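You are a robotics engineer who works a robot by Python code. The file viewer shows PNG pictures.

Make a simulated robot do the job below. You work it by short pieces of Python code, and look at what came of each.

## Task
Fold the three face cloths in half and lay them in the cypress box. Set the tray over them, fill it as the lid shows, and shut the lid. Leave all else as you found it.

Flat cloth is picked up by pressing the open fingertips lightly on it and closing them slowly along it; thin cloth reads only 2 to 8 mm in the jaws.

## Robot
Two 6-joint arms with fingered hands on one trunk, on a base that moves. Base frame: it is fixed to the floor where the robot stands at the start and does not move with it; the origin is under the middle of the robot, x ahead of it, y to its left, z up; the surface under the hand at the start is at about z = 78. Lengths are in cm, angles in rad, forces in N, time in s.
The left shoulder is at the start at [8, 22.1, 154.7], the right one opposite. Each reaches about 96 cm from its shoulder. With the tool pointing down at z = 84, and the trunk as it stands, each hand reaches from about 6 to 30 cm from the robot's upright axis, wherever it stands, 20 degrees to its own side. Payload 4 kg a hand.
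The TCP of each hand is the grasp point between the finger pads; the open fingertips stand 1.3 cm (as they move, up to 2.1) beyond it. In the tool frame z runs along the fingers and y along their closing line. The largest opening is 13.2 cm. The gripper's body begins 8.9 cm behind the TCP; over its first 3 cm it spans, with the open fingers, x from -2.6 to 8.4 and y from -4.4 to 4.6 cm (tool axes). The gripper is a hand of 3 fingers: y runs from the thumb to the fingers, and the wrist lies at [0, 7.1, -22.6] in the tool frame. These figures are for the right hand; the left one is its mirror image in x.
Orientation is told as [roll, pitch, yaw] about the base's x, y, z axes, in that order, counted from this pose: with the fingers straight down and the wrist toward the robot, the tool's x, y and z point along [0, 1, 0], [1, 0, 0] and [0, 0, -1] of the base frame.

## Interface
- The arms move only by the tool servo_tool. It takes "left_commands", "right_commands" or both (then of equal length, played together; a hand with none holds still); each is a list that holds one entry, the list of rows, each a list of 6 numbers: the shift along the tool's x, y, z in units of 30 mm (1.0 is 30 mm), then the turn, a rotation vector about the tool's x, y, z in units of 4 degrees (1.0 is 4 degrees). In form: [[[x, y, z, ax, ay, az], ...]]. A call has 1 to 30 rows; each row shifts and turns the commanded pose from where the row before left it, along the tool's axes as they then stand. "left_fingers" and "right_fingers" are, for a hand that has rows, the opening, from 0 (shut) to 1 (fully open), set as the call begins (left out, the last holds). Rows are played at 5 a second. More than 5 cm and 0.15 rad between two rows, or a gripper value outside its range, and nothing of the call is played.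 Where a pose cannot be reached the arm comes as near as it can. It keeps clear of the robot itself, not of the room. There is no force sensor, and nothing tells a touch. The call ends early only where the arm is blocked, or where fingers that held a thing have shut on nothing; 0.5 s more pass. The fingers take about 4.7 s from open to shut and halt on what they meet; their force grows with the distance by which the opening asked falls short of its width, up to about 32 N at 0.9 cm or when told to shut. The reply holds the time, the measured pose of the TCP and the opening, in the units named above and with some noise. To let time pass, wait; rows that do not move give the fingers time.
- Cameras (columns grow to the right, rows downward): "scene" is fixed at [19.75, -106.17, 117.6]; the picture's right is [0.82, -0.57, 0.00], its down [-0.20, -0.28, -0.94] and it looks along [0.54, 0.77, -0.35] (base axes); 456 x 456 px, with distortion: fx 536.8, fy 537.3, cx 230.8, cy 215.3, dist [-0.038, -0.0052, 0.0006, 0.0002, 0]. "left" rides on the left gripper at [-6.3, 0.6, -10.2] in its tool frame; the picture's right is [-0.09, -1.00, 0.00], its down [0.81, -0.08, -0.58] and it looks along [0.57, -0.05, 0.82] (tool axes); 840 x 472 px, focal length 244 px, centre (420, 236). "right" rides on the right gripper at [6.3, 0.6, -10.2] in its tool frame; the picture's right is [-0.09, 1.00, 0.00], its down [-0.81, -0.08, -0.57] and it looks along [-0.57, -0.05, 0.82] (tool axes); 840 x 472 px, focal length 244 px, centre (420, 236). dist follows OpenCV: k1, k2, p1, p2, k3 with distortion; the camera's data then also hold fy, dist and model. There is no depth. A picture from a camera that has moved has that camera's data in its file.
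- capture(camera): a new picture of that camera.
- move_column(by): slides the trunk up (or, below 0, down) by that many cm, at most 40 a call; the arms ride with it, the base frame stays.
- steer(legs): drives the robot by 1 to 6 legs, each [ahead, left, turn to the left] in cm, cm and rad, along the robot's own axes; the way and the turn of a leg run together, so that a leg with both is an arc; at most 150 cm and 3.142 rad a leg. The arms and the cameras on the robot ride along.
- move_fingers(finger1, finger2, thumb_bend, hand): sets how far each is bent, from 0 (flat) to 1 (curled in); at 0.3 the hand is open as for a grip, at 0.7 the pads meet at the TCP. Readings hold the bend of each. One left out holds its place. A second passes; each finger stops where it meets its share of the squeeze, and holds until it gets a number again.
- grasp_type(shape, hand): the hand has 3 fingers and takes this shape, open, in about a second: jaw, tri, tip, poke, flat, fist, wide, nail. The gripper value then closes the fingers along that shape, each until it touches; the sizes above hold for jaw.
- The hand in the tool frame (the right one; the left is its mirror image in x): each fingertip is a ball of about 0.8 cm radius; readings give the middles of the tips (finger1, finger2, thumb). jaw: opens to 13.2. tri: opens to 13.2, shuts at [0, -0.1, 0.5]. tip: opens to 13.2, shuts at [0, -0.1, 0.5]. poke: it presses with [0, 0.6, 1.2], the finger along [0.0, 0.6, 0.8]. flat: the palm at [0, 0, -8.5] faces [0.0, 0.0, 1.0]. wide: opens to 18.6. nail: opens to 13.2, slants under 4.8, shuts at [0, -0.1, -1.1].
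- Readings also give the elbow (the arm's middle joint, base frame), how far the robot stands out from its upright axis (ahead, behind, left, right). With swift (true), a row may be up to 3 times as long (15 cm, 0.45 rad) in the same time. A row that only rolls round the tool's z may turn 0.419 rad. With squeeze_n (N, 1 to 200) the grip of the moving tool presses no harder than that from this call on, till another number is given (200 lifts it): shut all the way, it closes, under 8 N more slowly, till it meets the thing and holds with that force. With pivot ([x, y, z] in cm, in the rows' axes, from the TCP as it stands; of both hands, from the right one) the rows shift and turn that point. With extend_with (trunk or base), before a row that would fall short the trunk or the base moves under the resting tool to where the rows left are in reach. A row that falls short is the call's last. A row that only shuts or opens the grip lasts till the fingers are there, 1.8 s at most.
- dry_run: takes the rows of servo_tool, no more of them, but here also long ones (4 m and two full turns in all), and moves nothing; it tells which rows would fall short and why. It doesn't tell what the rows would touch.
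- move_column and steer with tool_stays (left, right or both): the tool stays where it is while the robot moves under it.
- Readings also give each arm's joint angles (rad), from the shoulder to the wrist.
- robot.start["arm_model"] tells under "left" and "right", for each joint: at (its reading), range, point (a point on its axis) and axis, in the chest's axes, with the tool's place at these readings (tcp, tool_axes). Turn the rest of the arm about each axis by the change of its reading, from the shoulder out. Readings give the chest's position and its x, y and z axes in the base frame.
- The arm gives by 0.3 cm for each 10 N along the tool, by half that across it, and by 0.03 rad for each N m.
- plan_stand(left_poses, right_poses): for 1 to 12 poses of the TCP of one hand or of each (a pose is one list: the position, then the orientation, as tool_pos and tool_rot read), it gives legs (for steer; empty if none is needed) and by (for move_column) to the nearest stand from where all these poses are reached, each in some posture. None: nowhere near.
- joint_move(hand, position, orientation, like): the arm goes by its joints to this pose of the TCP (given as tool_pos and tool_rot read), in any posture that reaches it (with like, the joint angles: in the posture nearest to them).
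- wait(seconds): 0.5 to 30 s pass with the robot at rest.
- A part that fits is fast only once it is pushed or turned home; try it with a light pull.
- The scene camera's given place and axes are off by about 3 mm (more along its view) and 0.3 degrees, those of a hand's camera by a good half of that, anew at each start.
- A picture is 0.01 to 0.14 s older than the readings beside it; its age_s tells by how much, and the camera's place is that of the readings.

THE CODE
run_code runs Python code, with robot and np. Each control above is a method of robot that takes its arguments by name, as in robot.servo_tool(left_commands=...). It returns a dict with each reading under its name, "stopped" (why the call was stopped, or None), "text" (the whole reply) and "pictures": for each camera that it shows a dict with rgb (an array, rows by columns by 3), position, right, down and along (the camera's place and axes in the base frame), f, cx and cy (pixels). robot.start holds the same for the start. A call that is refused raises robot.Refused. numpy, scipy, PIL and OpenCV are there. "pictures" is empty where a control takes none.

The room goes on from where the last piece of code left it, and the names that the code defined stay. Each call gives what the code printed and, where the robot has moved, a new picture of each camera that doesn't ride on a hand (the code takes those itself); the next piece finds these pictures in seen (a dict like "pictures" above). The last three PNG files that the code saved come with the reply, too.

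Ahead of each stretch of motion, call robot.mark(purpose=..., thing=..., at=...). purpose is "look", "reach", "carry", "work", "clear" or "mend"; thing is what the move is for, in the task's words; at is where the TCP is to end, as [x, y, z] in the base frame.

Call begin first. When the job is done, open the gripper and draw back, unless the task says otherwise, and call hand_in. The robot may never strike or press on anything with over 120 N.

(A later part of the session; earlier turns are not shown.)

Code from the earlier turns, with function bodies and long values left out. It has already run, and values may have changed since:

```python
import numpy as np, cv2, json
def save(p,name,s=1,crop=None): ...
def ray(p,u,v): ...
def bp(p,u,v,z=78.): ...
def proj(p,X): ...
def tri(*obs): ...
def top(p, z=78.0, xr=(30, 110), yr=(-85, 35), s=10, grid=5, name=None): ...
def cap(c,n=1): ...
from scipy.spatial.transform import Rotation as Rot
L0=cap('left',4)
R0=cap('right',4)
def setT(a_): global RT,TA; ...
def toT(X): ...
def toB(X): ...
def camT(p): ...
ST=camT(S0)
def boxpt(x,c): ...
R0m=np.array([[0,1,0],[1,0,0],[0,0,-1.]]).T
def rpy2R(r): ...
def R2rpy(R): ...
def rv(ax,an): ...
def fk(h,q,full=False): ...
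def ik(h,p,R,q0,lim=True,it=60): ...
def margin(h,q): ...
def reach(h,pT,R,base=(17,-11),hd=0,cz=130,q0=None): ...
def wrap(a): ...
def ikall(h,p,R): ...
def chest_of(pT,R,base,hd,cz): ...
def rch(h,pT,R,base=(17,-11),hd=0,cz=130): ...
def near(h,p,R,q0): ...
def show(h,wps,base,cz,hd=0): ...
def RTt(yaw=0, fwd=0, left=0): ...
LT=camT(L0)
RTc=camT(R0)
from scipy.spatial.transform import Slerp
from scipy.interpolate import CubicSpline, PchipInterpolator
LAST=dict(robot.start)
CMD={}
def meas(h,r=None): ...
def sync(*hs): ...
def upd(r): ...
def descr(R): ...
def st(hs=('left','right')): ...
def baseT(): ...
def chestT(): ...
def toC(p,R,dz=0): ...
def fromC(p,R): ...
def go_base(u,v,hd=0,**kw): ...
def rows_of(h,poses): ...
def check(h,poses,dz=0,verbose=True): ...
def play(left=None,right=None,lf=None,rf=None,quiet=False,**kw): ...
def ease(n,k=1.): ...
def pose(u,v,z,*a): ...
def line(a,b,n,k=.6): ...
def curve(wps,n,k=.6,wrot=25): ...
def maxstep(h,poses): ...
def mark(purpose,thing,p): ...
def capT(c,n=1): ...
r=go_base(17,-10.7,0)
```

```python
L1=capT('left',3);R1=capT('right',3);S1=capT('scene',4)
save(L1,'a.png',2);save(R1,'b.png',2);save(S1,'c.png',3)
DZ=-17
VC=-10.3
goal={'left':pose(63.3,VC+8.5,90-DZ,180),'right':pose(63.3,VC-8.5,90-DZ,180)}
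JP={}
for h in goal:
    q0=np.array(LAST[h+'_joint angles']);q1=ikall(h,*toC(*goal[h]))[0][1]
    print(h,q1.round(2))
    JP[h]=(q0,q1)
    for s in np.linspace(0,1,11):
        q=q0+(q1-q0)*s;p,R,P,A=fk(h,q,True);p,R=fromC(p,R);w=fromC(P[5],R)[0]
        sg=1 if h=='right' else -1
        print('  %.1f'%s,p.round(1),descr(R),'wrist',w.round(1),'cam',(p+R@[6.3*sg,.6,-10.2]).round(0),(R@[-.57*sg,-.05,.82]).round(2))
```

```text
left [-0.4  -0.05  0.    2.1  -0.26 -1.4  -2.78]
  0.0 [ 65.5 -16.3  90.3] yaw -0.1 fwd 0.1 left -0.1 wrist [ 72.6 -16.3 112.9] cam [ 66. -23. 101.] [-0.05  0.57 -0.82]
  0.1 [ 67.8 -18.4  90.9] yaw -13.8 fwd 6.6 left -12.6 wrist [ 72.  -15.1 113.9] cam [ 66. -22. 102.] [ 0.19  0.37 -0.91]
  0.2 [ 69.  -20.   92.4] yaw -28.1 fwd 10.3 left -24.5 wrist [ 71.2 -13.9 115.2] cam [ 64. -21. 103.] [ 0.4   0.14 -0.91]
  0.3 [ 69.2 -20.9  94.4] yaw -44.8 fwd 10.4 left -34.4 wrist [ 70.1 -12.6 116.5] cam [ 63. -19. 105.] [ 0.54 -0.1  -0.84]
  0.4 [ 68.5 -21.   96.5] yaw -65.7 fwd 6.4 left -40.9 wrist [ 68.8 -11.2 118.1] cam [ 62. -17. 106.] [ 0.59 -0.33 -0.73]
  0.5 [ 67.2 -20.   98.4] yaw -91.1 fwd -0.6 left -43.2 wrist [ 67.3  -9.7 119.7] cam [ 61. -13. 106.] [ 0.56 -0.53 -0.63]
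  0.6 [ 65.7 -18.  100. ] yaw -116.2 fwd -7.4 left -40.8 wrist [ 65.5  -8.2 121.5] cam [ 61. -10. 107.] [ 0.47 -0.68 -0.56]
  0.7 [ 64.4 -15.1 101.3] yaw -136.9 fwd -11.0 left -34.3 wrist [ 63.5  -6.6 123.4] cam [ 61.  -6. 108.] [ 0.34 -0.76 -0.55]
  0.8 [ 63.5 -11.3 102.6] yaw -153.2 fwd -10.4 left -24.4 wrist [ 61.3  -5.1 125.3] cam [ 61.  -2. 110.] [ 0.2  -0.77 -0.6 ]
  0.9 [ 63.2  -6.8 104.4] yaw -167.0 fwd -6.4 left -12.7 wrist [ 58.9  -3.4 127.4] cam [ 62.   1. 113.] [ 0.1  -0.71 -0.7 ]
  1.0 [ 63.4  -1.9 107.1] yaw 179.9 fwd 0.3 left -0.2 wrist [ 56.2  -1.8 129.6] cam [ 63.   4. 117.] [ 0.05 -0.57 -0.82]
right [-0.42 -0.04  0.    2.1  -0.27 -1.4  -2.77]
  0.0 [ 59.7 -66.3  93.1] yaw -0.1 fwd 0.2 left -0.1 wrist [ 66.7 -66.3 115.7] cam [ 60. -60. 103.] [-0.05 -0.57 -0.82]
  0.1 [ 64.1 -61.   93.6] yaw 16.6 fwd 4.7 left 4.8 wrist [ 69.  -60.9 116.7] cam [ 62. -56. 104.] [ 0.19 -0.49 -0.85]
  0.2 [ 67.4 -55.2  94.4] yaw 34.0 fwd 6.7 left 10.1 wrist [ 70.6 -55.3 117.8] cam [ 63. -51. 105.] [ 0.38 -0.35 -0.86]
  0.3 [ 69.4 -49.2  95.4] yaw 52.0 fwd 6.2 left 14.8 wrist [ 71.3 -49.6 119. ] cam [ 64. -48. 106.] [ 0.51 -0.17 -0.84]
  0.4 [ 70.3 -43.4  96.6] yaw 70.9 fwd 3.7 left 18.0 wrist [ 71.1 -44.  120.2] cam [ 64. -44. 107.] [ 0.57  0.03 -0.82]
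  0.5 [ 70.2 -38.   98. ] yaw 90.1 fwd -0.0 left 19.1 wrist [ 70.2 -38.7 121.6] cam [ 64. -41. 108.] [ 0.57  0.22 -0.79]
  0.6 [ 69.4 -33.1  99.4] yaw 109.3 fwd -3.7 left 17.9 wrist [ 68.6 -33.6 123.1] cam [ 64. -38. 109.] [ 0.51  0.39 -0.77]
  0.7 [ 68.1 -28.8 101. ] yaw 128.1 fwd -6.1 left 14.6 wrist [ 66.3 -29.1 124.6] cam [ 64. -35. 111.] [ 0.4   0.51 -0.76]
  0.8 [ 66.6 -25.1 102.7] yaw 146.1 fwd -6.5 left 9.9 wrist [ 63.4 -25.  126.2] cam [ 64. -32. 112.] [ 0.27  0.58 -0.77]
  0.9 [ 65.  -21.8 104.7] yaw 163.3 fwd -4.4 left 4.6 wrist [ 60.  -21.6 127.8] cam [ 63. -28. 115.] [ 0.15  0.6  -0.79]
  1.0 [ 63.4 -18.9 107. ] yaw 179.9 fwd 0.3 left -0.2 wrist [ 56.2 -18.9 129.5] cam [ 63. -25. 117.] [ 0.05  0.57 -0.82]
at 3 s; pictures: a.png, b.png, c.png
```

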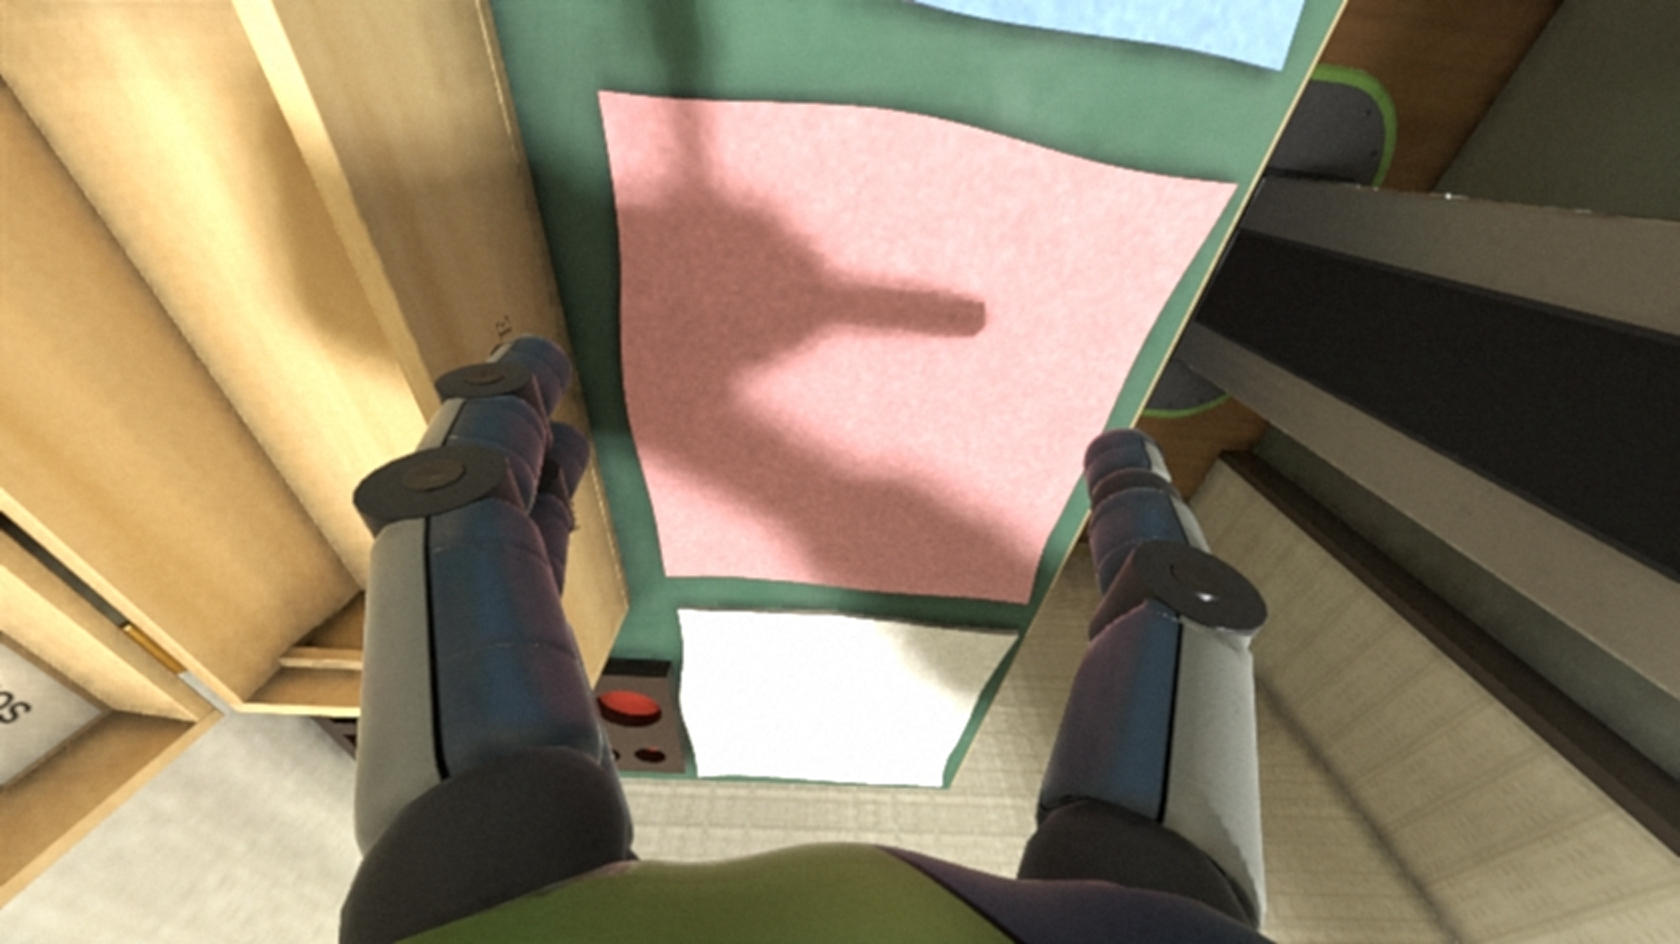

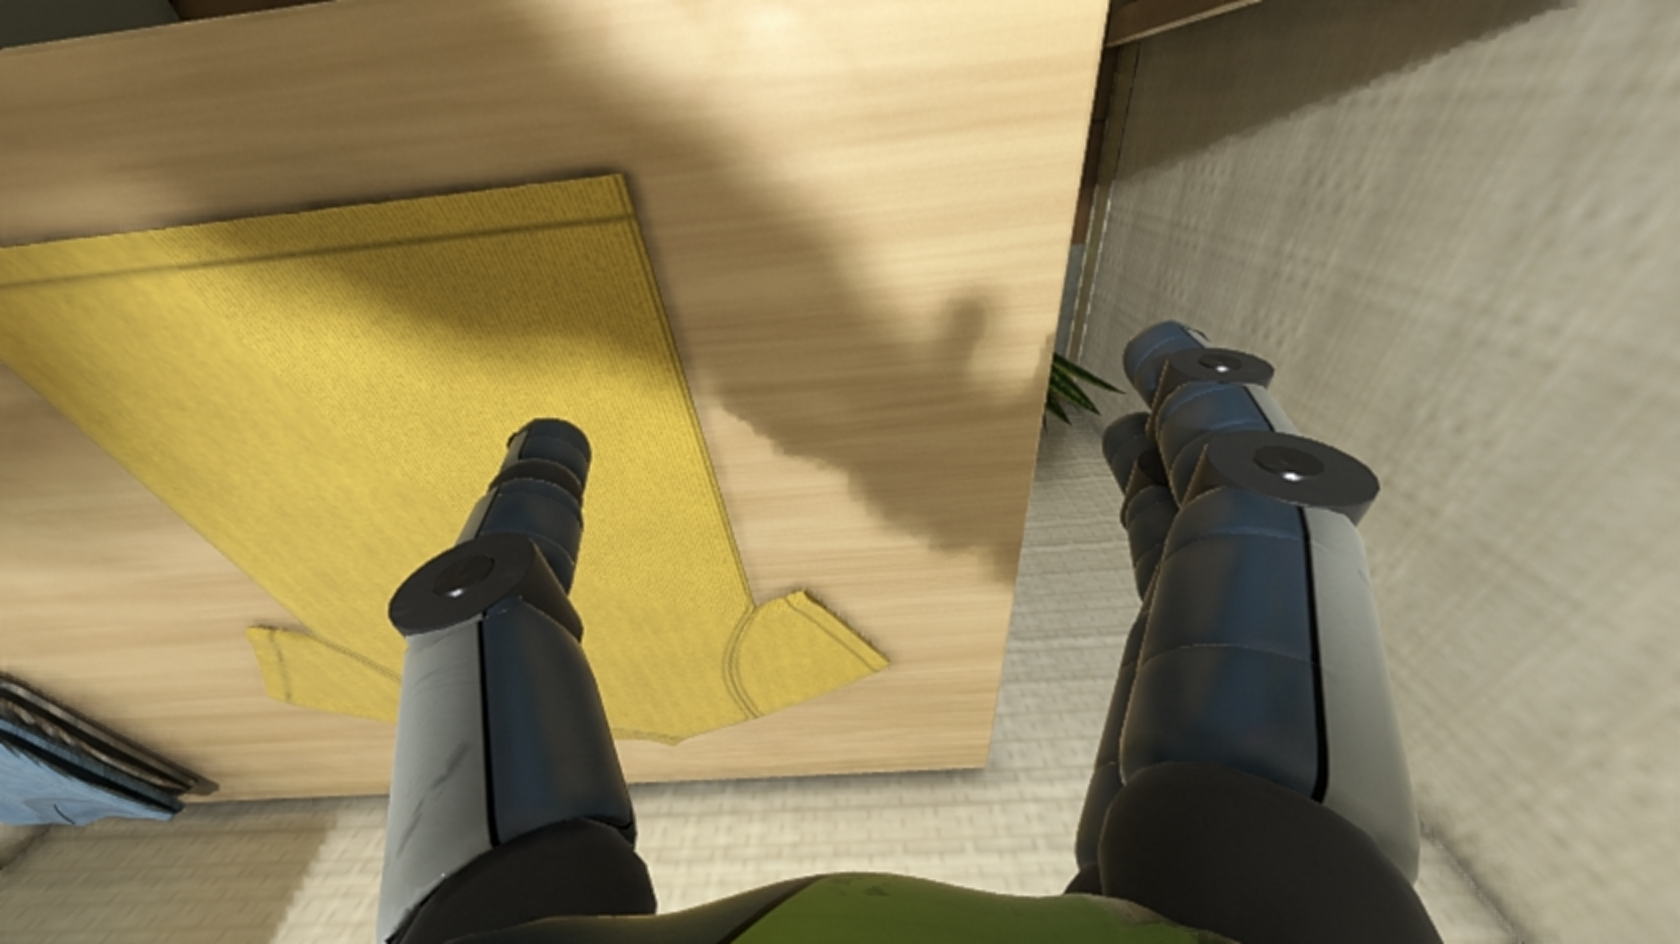

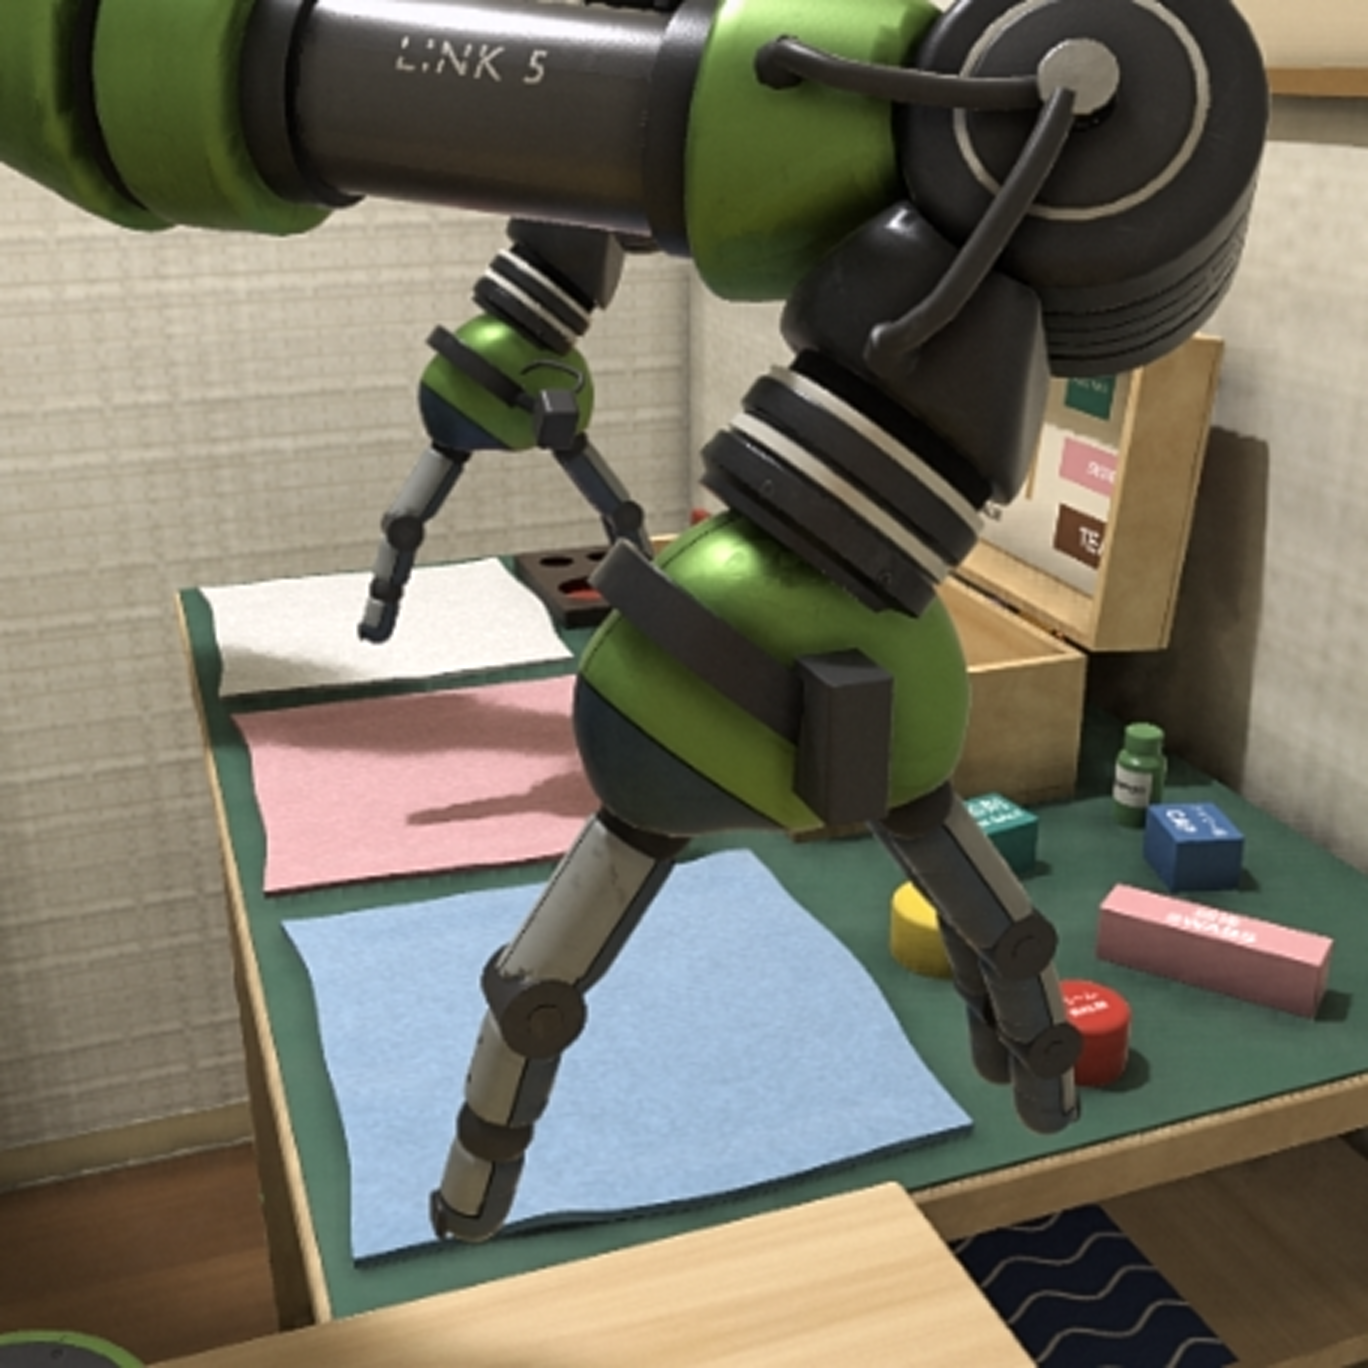

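```python
def jcurve(h,qs,n,k=.5):
    qs=np.array(qs);t=np.linspace(0,1,len(qs));sp=PchipInterpolator(t,qs)
    p0,R0_=fromC(*fk(h,qs[0]));dp=CMD[h][0]-p0;dR=Rot.from_matrix(CMD[h][1]@R0_.T).as_rotvec()
    out=[]
    for s in ease(n,k):
        p,R=fromC(*fk(h,sp(min(s,1))));out.append((p+dp*(1-s),Rot.from_rotvec(dR*(1-s)).as_matrix()@R))
    return out
def qof(h,ps,q0=None,dz=0):
    return near(h,*toC(*ps,dz),np.array(LAST[h+'_joint angles']) if q0 is None else q0)
qmL=qof('left',pose(66,-9,98,-90,0,-22));print(qmL.round(2))
qmR=(JP['right'][0]+JP['right'][1])/2
PL=jcurve('left',[JP['left'][0],qmL,JP['left'][1]],30,.3);PR=jcurve('right',[JP['right'][0],qmR,JP['right'][1]],30,.3)
for P in (PL,PR):
    for p,R in P[::3]: print(p.round(1),descr(R))
print(maxstep('left',PL),maxstep('right',PR));check('left',PL);check('right',PR)
print(robot.dry_run(left_commands=[rows_of('left',PL)],right_commands=[rows_of('right',PR)])['text'])
```

```text
[-0.42  0.19  0.    1.58 -0.3  -1.89 -1.22]
[ 66.6 -16.1  90.2] yaw -4.4 fwd 2.4 left -1.7
[ 69.  -14.8  90.9] yaw -19.2 fwd 8.8 left -7.3
[ 70.4 -13.1  92.5] yaw -37.1 fwd 12.1 left -12.9
[ 70.2 -11.2  94.4] yaw -56.9 fwd 11.2 left -17.3
[68.3 -9.7 96.5] yaw -76.8 fwd 5.9 left -20.3
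[65.1 -8.9 98.6] yaw -96.9 fwd -3.0 left -22.4
[ 62.6  -7.7 100.6] yaw -118.5 fwd -9.9 left -21.3
[ 61.4  -6.  102.4] yaw -139.6 fwd -12.0 left -16.3
[ 61.6  -4.1 104.2] yaw -157.7 fwd -9.5 left -9.6
[ 62.6  -2.6 105.9] yaw -172.2 fwd -4.0 left -3.5
[ 61.  -65.3  92.9] yaw 3.9 fwd 1.2 left 1.1
[ 64.6 -60.7  93.4] yaw 18.0 fwd 4.7 left 5.3
[ 67.6 -55.   94.2] yaw 34.8 fwd 6.5 left 10.4
[ 69.7 -48.7  95.4] yaw 54.1 fwd 5.8 left 15.3
[ 70.4 -42.2  96.8] yaw 75.3 fwd 2.7 left 18.5
[ 70.1 -36.1  98.4] yaw 97.5 fwd -1.6 left 18.9
[ 68.8 -30.8 100.2] yaw 119.1 fwd -5.3 left 16.4
[ 67.3 -26.5 102. ] yaw 139.1 fwd -6.7 left 11.9
[ 65.6 -23.1 103.9] yaw 156.7 fwd -5.5 left 6.7
[ 64.2 -20.4 105.8] yaw 171.6 fwd -2.4 left 2.1
(np.float64(1.34), np.float64(0.122)) (np.float64(2.27), np.float64(0.125))
left n 30 min margin 0.08 max step 0.13 end q [-0.4  -0.05  0.    2.1  -0.26 -1.39 -2.78]
right n 30 min margin 0.02 max step 0.08 end q [-0.42 -0.04  0.    2.1  -0.27 -1.39 -2.77]
every row is in reach
left fingertips at the last pose, as now bent (base frame): [[53.8, -15.4, 106.6], [53.1, -17.7, 106.6], [67.8, -20.5, 106.8]]
right fingertips at the last pose, as now bent (base frame): [[48.7, -34.2, 106.5], [49.3, -31.9, 106.5], [63.4, -37.0, 106.7]]
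at 3 s; pictures: scene
```

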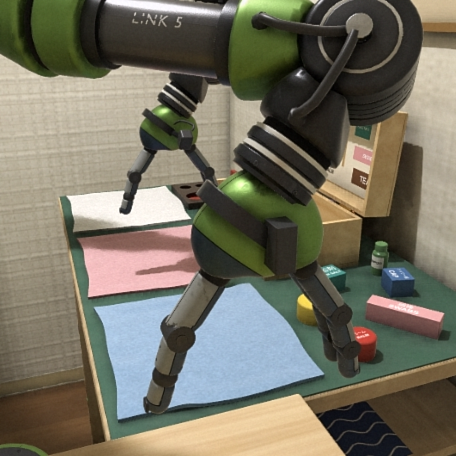

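```python
mark('reach','pink face cloth',[63.3,-10.3,79.5])
play(PL[:14],PR[:14])
L2=capT('left',4);R2=capT('right',4)
save(L2,'a.png',2);save(R2,'b.png',2)
```

```text
t 6.8 stopped None
left [67.26 -9.32 97.26] yaw -83.4 fwd 3.3 left -21.0 err [-0.06 -0.    0.04] [ 0.1 -0.   0.1] gap 13.2 q [-0.429, 0.202, 0.0, 1.545, -0.3, -1.897, -1.093]
right [ 70.43 -40.02  97.39] yaw 82.5 fwd 1.4 left 18.8 err [-0.    0.07  0.07] [-0.2 -0.  -0.2] gap 13.2 q [0.166, 0.218, 0.0, 1.531, -0.377, -1.735, -1.682]
at 7 s; pictures: scene, a.png, b.png
```

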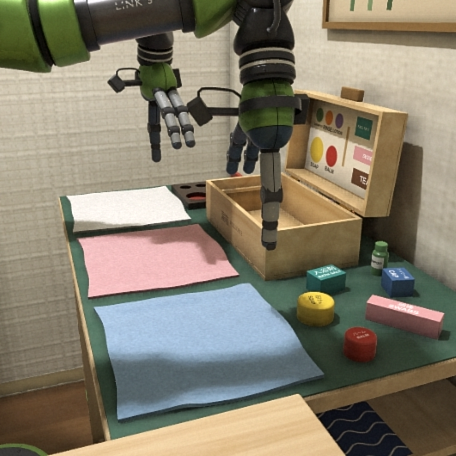

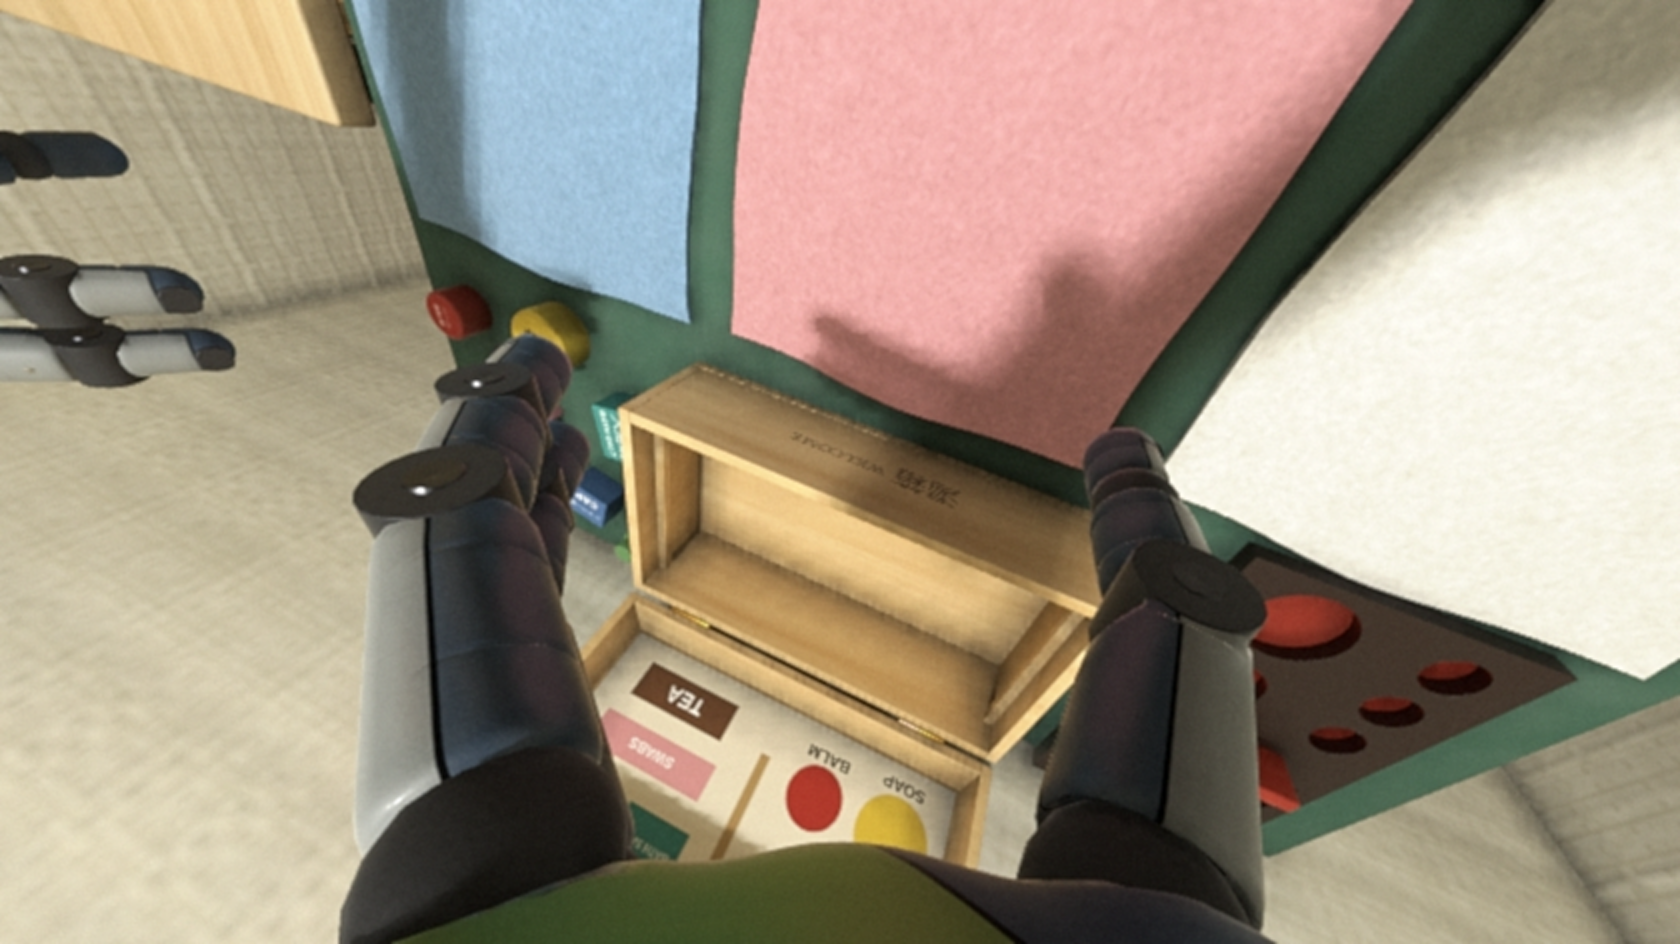

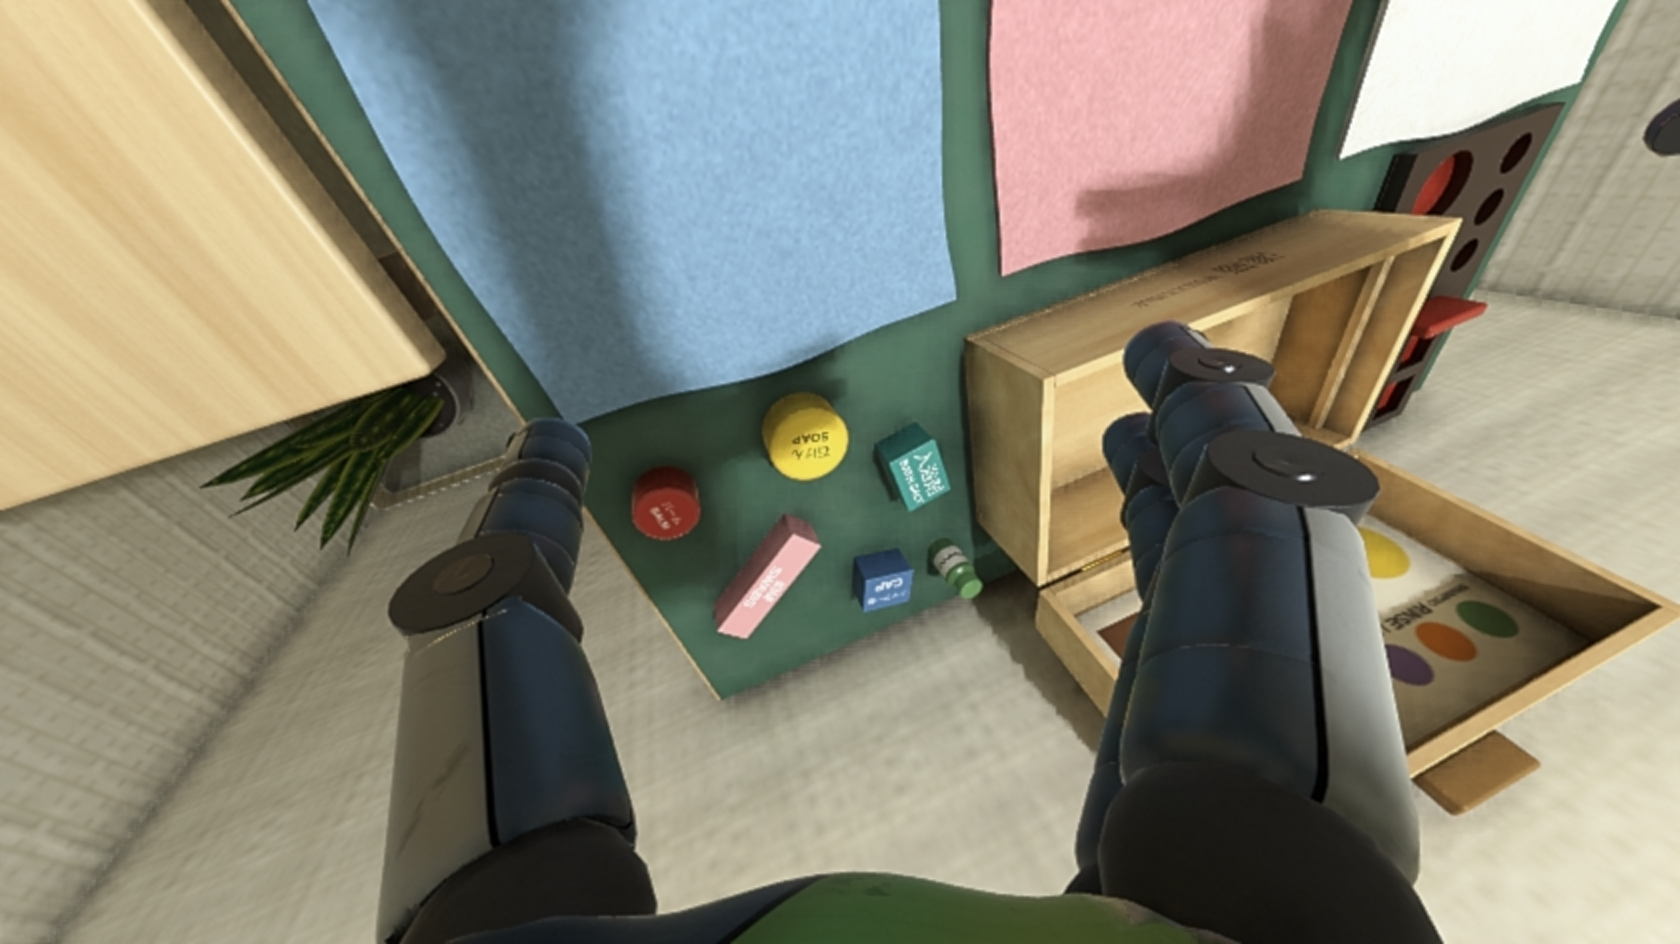

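```python
S2=capT('scene',6)
def o(p,x,y,s=2): return (p,(x+.5)/s-.5,(y+.5)/s-.5)
print('pink FR',tri(o(L1,599,91),o(L2,732,333),o(R2,1002,275),o(ST,717,826,3)))
print('pink FL',tri(o(L1,666,574),o(R2,1301,180)))
print('pink NR',tri(o(L1,1236,185),o(ST,265,889,3)))
print('pink NL',tri(o(L1,1029,602),o(LT,829,157),o(S1,232,715,3)))
print('blue FL',tri(o(L2,689,322),o(R2,957,299),o(ST,748,851,3)))
print('blue FR',tri(o(L2,421,217),o(R2,573,423),o(ST,971,1125,3)))
print('blue NL',tri(o(L1,1282,68),o(ST,283,921,3)))
print('white FR',tri(o(L1,679,610),o(R2,1340,157),o(S1,571,654,3)))
print('white FL',tri(o(L1,699,775),o(L2,1644,679),o(LT,272,513),o(R2,1581,82)))
print('white NR',tri(o(L1,1018,633),o(LT,809,253),o(S1,219,693,3)))
print('white NL',tri(o(L1,942,786),o(LT,689,611)))
print('box front right bottom',tri(o(L2,699,364),o(R2,966,339),(ST,170+667/7,155+880/7)))
print('box front right top',tri(o(L2,620,408),o(R2,1045,377),(ST,170+670/7,155+546/7)))
print('box back right top',tri(o(L2,636,586),o(R2,1036,587),(ST,170+1343/7,155+444/7)))
print('box back left top',tri(o(L2,993,761),o(L1,232,711),(ST,170+785/7,155+121/7)))
print('box front left top',tri(o(R2,1461,219),(ST,170+252/7,155+177/7)))
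print('box front left bottom',tri(o(R2,1315,210),o(L1,628,607)))
print('box floor back right',tri(o(L2,697,534),o(L2,697,534)) if 0 else bp(L2,697/2,534/2,78.8),bp(L2,1001/2,664/2,78.8),bp(ST,170+770/7,155+368/7,78.8))
print('table back right',tri(o(R2,722,699),o(RTc,1489,561)))
print('tray near left top',tri(o(L2,1576,678),o(R2,1563,103),o(LT,224,482),o(L1,686,771)))
print('tray near right top',tri(o(L2,1243,558),o(R2,1416,155),o(LT,88,158),o(L1,668,675)))
print('handle top left',tri(o(L2,1299,807),o(R2,1486,305),(ST,170+428/7,155+106/7)))
print('lid top left',tri(o(R2,1679,606),(ST,275+160/8,80+80/8)))
save(L2,'a.png',4,(290,170,640,436));save(R2,'b.png',5,(640,30,840,250))
```

```text
pink FR (array([ 74.9 , -23.18,  78.41]), array([0.09, 0.28, 0.3 , 0.27]))
pink FL (array([74.57, -0.51, 80.25]), array([0.06, 0.06]))
pink NR (array([ 50.86, -22.43,  78.31]), array([0.07, 0.07]))
pink NL (array([51.1 ,  2.37, 78.05]), array([0.1 , 0.13, 0.19]))
blue FL (array([ 75.31, -26.65,  78.48]), array([0.2 , 0.28, 0.25]))
blue FR (array([ 74.92, -51.42,  78.48]), array([0.2 , 0.22, 0.11]))
blue NL (array([ 51.3 , -25.95,  78.32]), array([0.13, 0.13]))
white FR (array([74.73,  5.45, 78.24]), array([0.29, 0.31, 0.14]))
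white FL (array([75.14, 29.54, 78.77]), array([0.32, 0.29, 0.19, 0.44]))
white NR (array([50.71,  5.87, 78.15]), array([0.09, 0.1 , 0.09]))
white NL (array([51.08, 30.74, 78.1 ]), array([0.01, 0.01]))
box front right bottom (array([ 78.44, -25.98,  78.1 ]), array([0.24, 0.28, 0.26]))
box front right top (array([ 78.24, -25.92,  86.43]), array([0.24, 0.32, 0.31]))
box back right top (array([ 95.75, -26.02,  86.54]), array([0.07, 0.11, 0.18]))
box back left top (array([95.39,  4.56, 86.58]), array([0.09, 0.22, 0.3 ]))
box front left top (array([79.53,  9.91, 84.58]), array([0.17, 0.17]))
box front left bottom (array([77.93,  4.45, 78.74]), array([0.2, 0.2]))
box floor back right [ 96.20789015 -25.43618299  78.8       ] [94.9631206   4.13455425 78.8       ] [94.37497718  3.09871297 78.8       ]
table back right (array([104.18, -52.97,  78.53]), array([0.22, 0.22]))
tray near left top (array([76.01, 26.91, 79.53]), array([0.29, 0.36, 0.18, 0.26]))
tray near right top (array([76.06, 11.32, 79.59]), array([0.71, 0.41, 0.44, 0.16]))
handle top left (array([89.9 , 22.27, 83.12]), array([0.22, 0.35, 0.43]))
lid top left (array([ 97.96,   5.46, 103.8 ]), array([0.24, 0.24]))
at 7 s; pictures: a.png, b.png
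```

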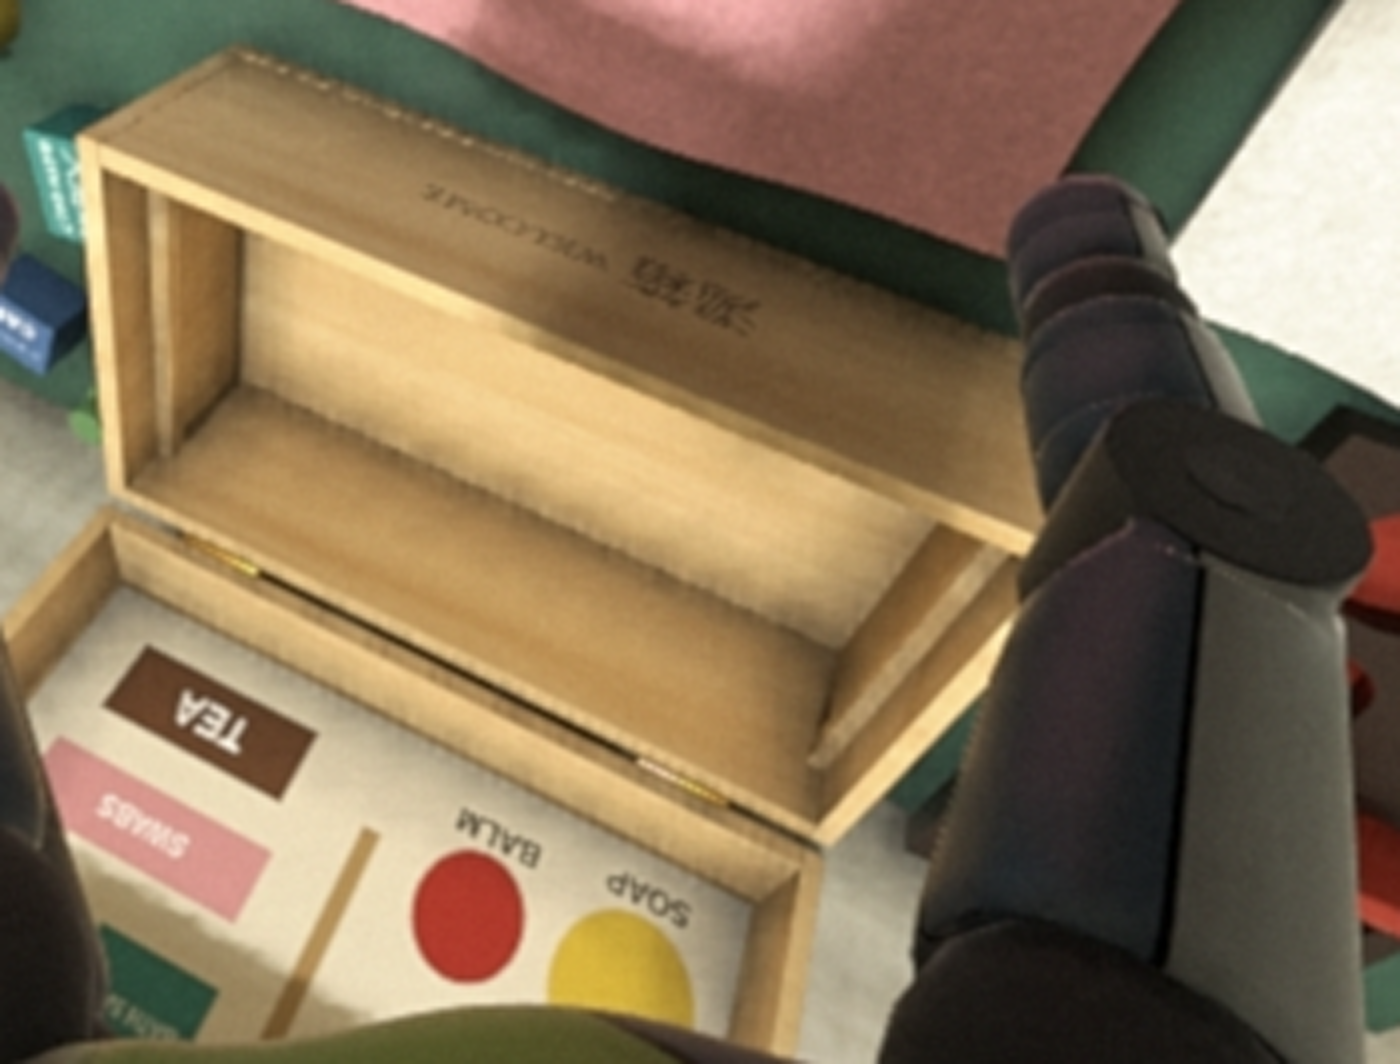

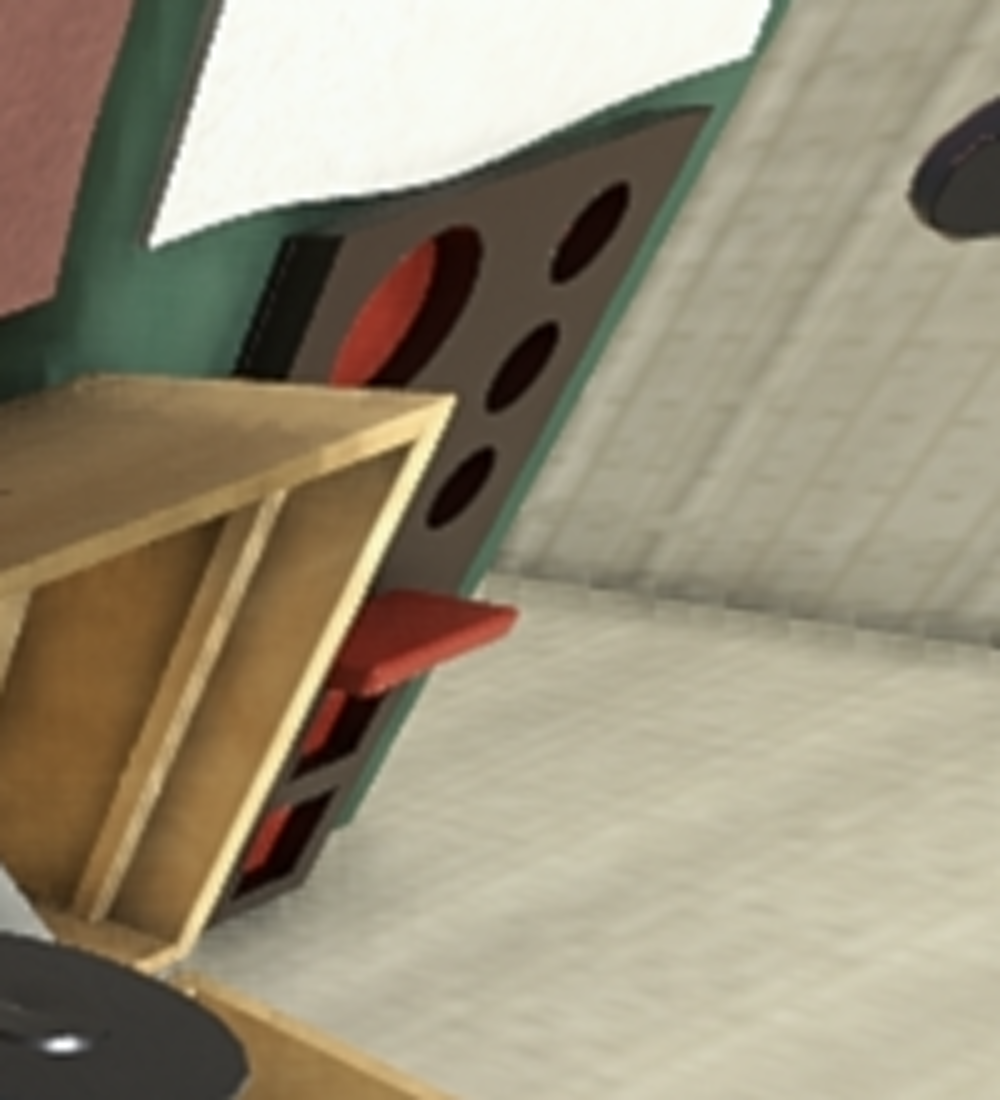

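```python
mark('reach','pink face cloth',[63.0,-10.3,79.5])
play(PL[14:],PR[14:],lf=.34,rf=.34)
print(LAST['left_fingertips'],LAST['right_fingertips'],LAST['left_bend'])
L3=capT('left',3);R3=capT('right',3)
r=upd(robot.move_column(by=-17));sync();st()
print(r['text'])
L4=capT('left',4);R4=capT('right',4)
save(L3,'a.png',2);save(R3,'b.png',2);save(R4,'c.png',2)
```

```text
t 11.2 stopped None
left [ 63.33  -1.83 107.13] yaw -180.0 fwd 0.3 left -0.1 err [-0.1   0.07  0.07] [0.1 0.  0.1] gap 4.51 q [-0.4, -0.059, 0.0, 2.119, -0.258, -1.401, -2.782]
right [ 63.36 -18.86 107.11] yaw 179.7 fwd 0.4 left -0.2 err [-0.05  0.09  0.11] [-0.  -0.1 -0.3] gap 4.51 q [-0.429, -0.047, 0.0, 2.107, -0.281, -1.407, -2.759]
[[-1.16, 3.01, 0.51], [1.22, 2.95, 0.47], [-0.04, -3.19, 0.36]] [[1.23, 3.0, 0.5], [-1.2, 3.01, 0.56], [0.03, -3.18, 0.35]] [0.57, 0.57, 0.56]
t 14.1 stopped None
left [63.29 -1.82 90.17] yaw -180.0 fwd 0.3 left -0.1 err [0. 0. 0.] [0. 0. 0.] gap 4.51 q [-0.4, -0.059, 0.0, 2.121, -0.258, -1.403, -2.784]
right [ 63.31 -18.87  90.15] yaw 179.7 fwd 0.4 left -0.2 err [0. 0. 0.] [0. 0. 0.] gap 4.51 q [-0.428, -0.047, 0.0, 2.108, -0.281, -1.408, -2.759]
t: 14.1
left_tool_pos: [60.57, -18.46, 90.17]
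left_tool_rot: [0.002, 0.005, 2.875]
left_finger_gap: 4.51
left_shape: jaw
left_bend: [0.57, 0.57, 0.56]
left_fingertips: [[-1.16, 3.01, 0.51], [1.22, 2.95, 0.47], [-0.04, -3.19, 0.36]]
left_joint angles: [-0.4, -0.059, 0.0, 2.121, -0.258, -1.403, -2.784]
left_elbow: [28.4, 3.3, 100.0]
right_tool_pos: [56.09, -34.91, 90.15]
right_tool_rot: [0.003, 0.007, 2.869]
right_finger_gap: 4.51
right_shape: jaw
right_bend: [0.56, 0.56, 0.56]
right_fingertips: [[1.23, 3.0, 0.5], [-1.2, 3.01, 0.56], [0.03, -3.18, 0.35]]
right_joint angles: [-0.428, -0.047, 0.0, 2.108, -0.281, -1.408, -2.759]
right_elbow: [17.4, -37.9, 100.0]
trunk travel left (down, up): [-62.9, 21.1]
robot x, y, heading: [13.78, -15.26, -0.274]
stands out: [53.0, 29.0, 32.0, 32.0]
chest position: [13.79, -14.89, 137.62]
chest axes: [[0.9639, -0.2661, -0.0015], [0.2661, 0.9639, 0.0], [0.0014, -0.0004, 1.0]]
at 14 s; pictures: scene, a.png, b.png, c.png
```

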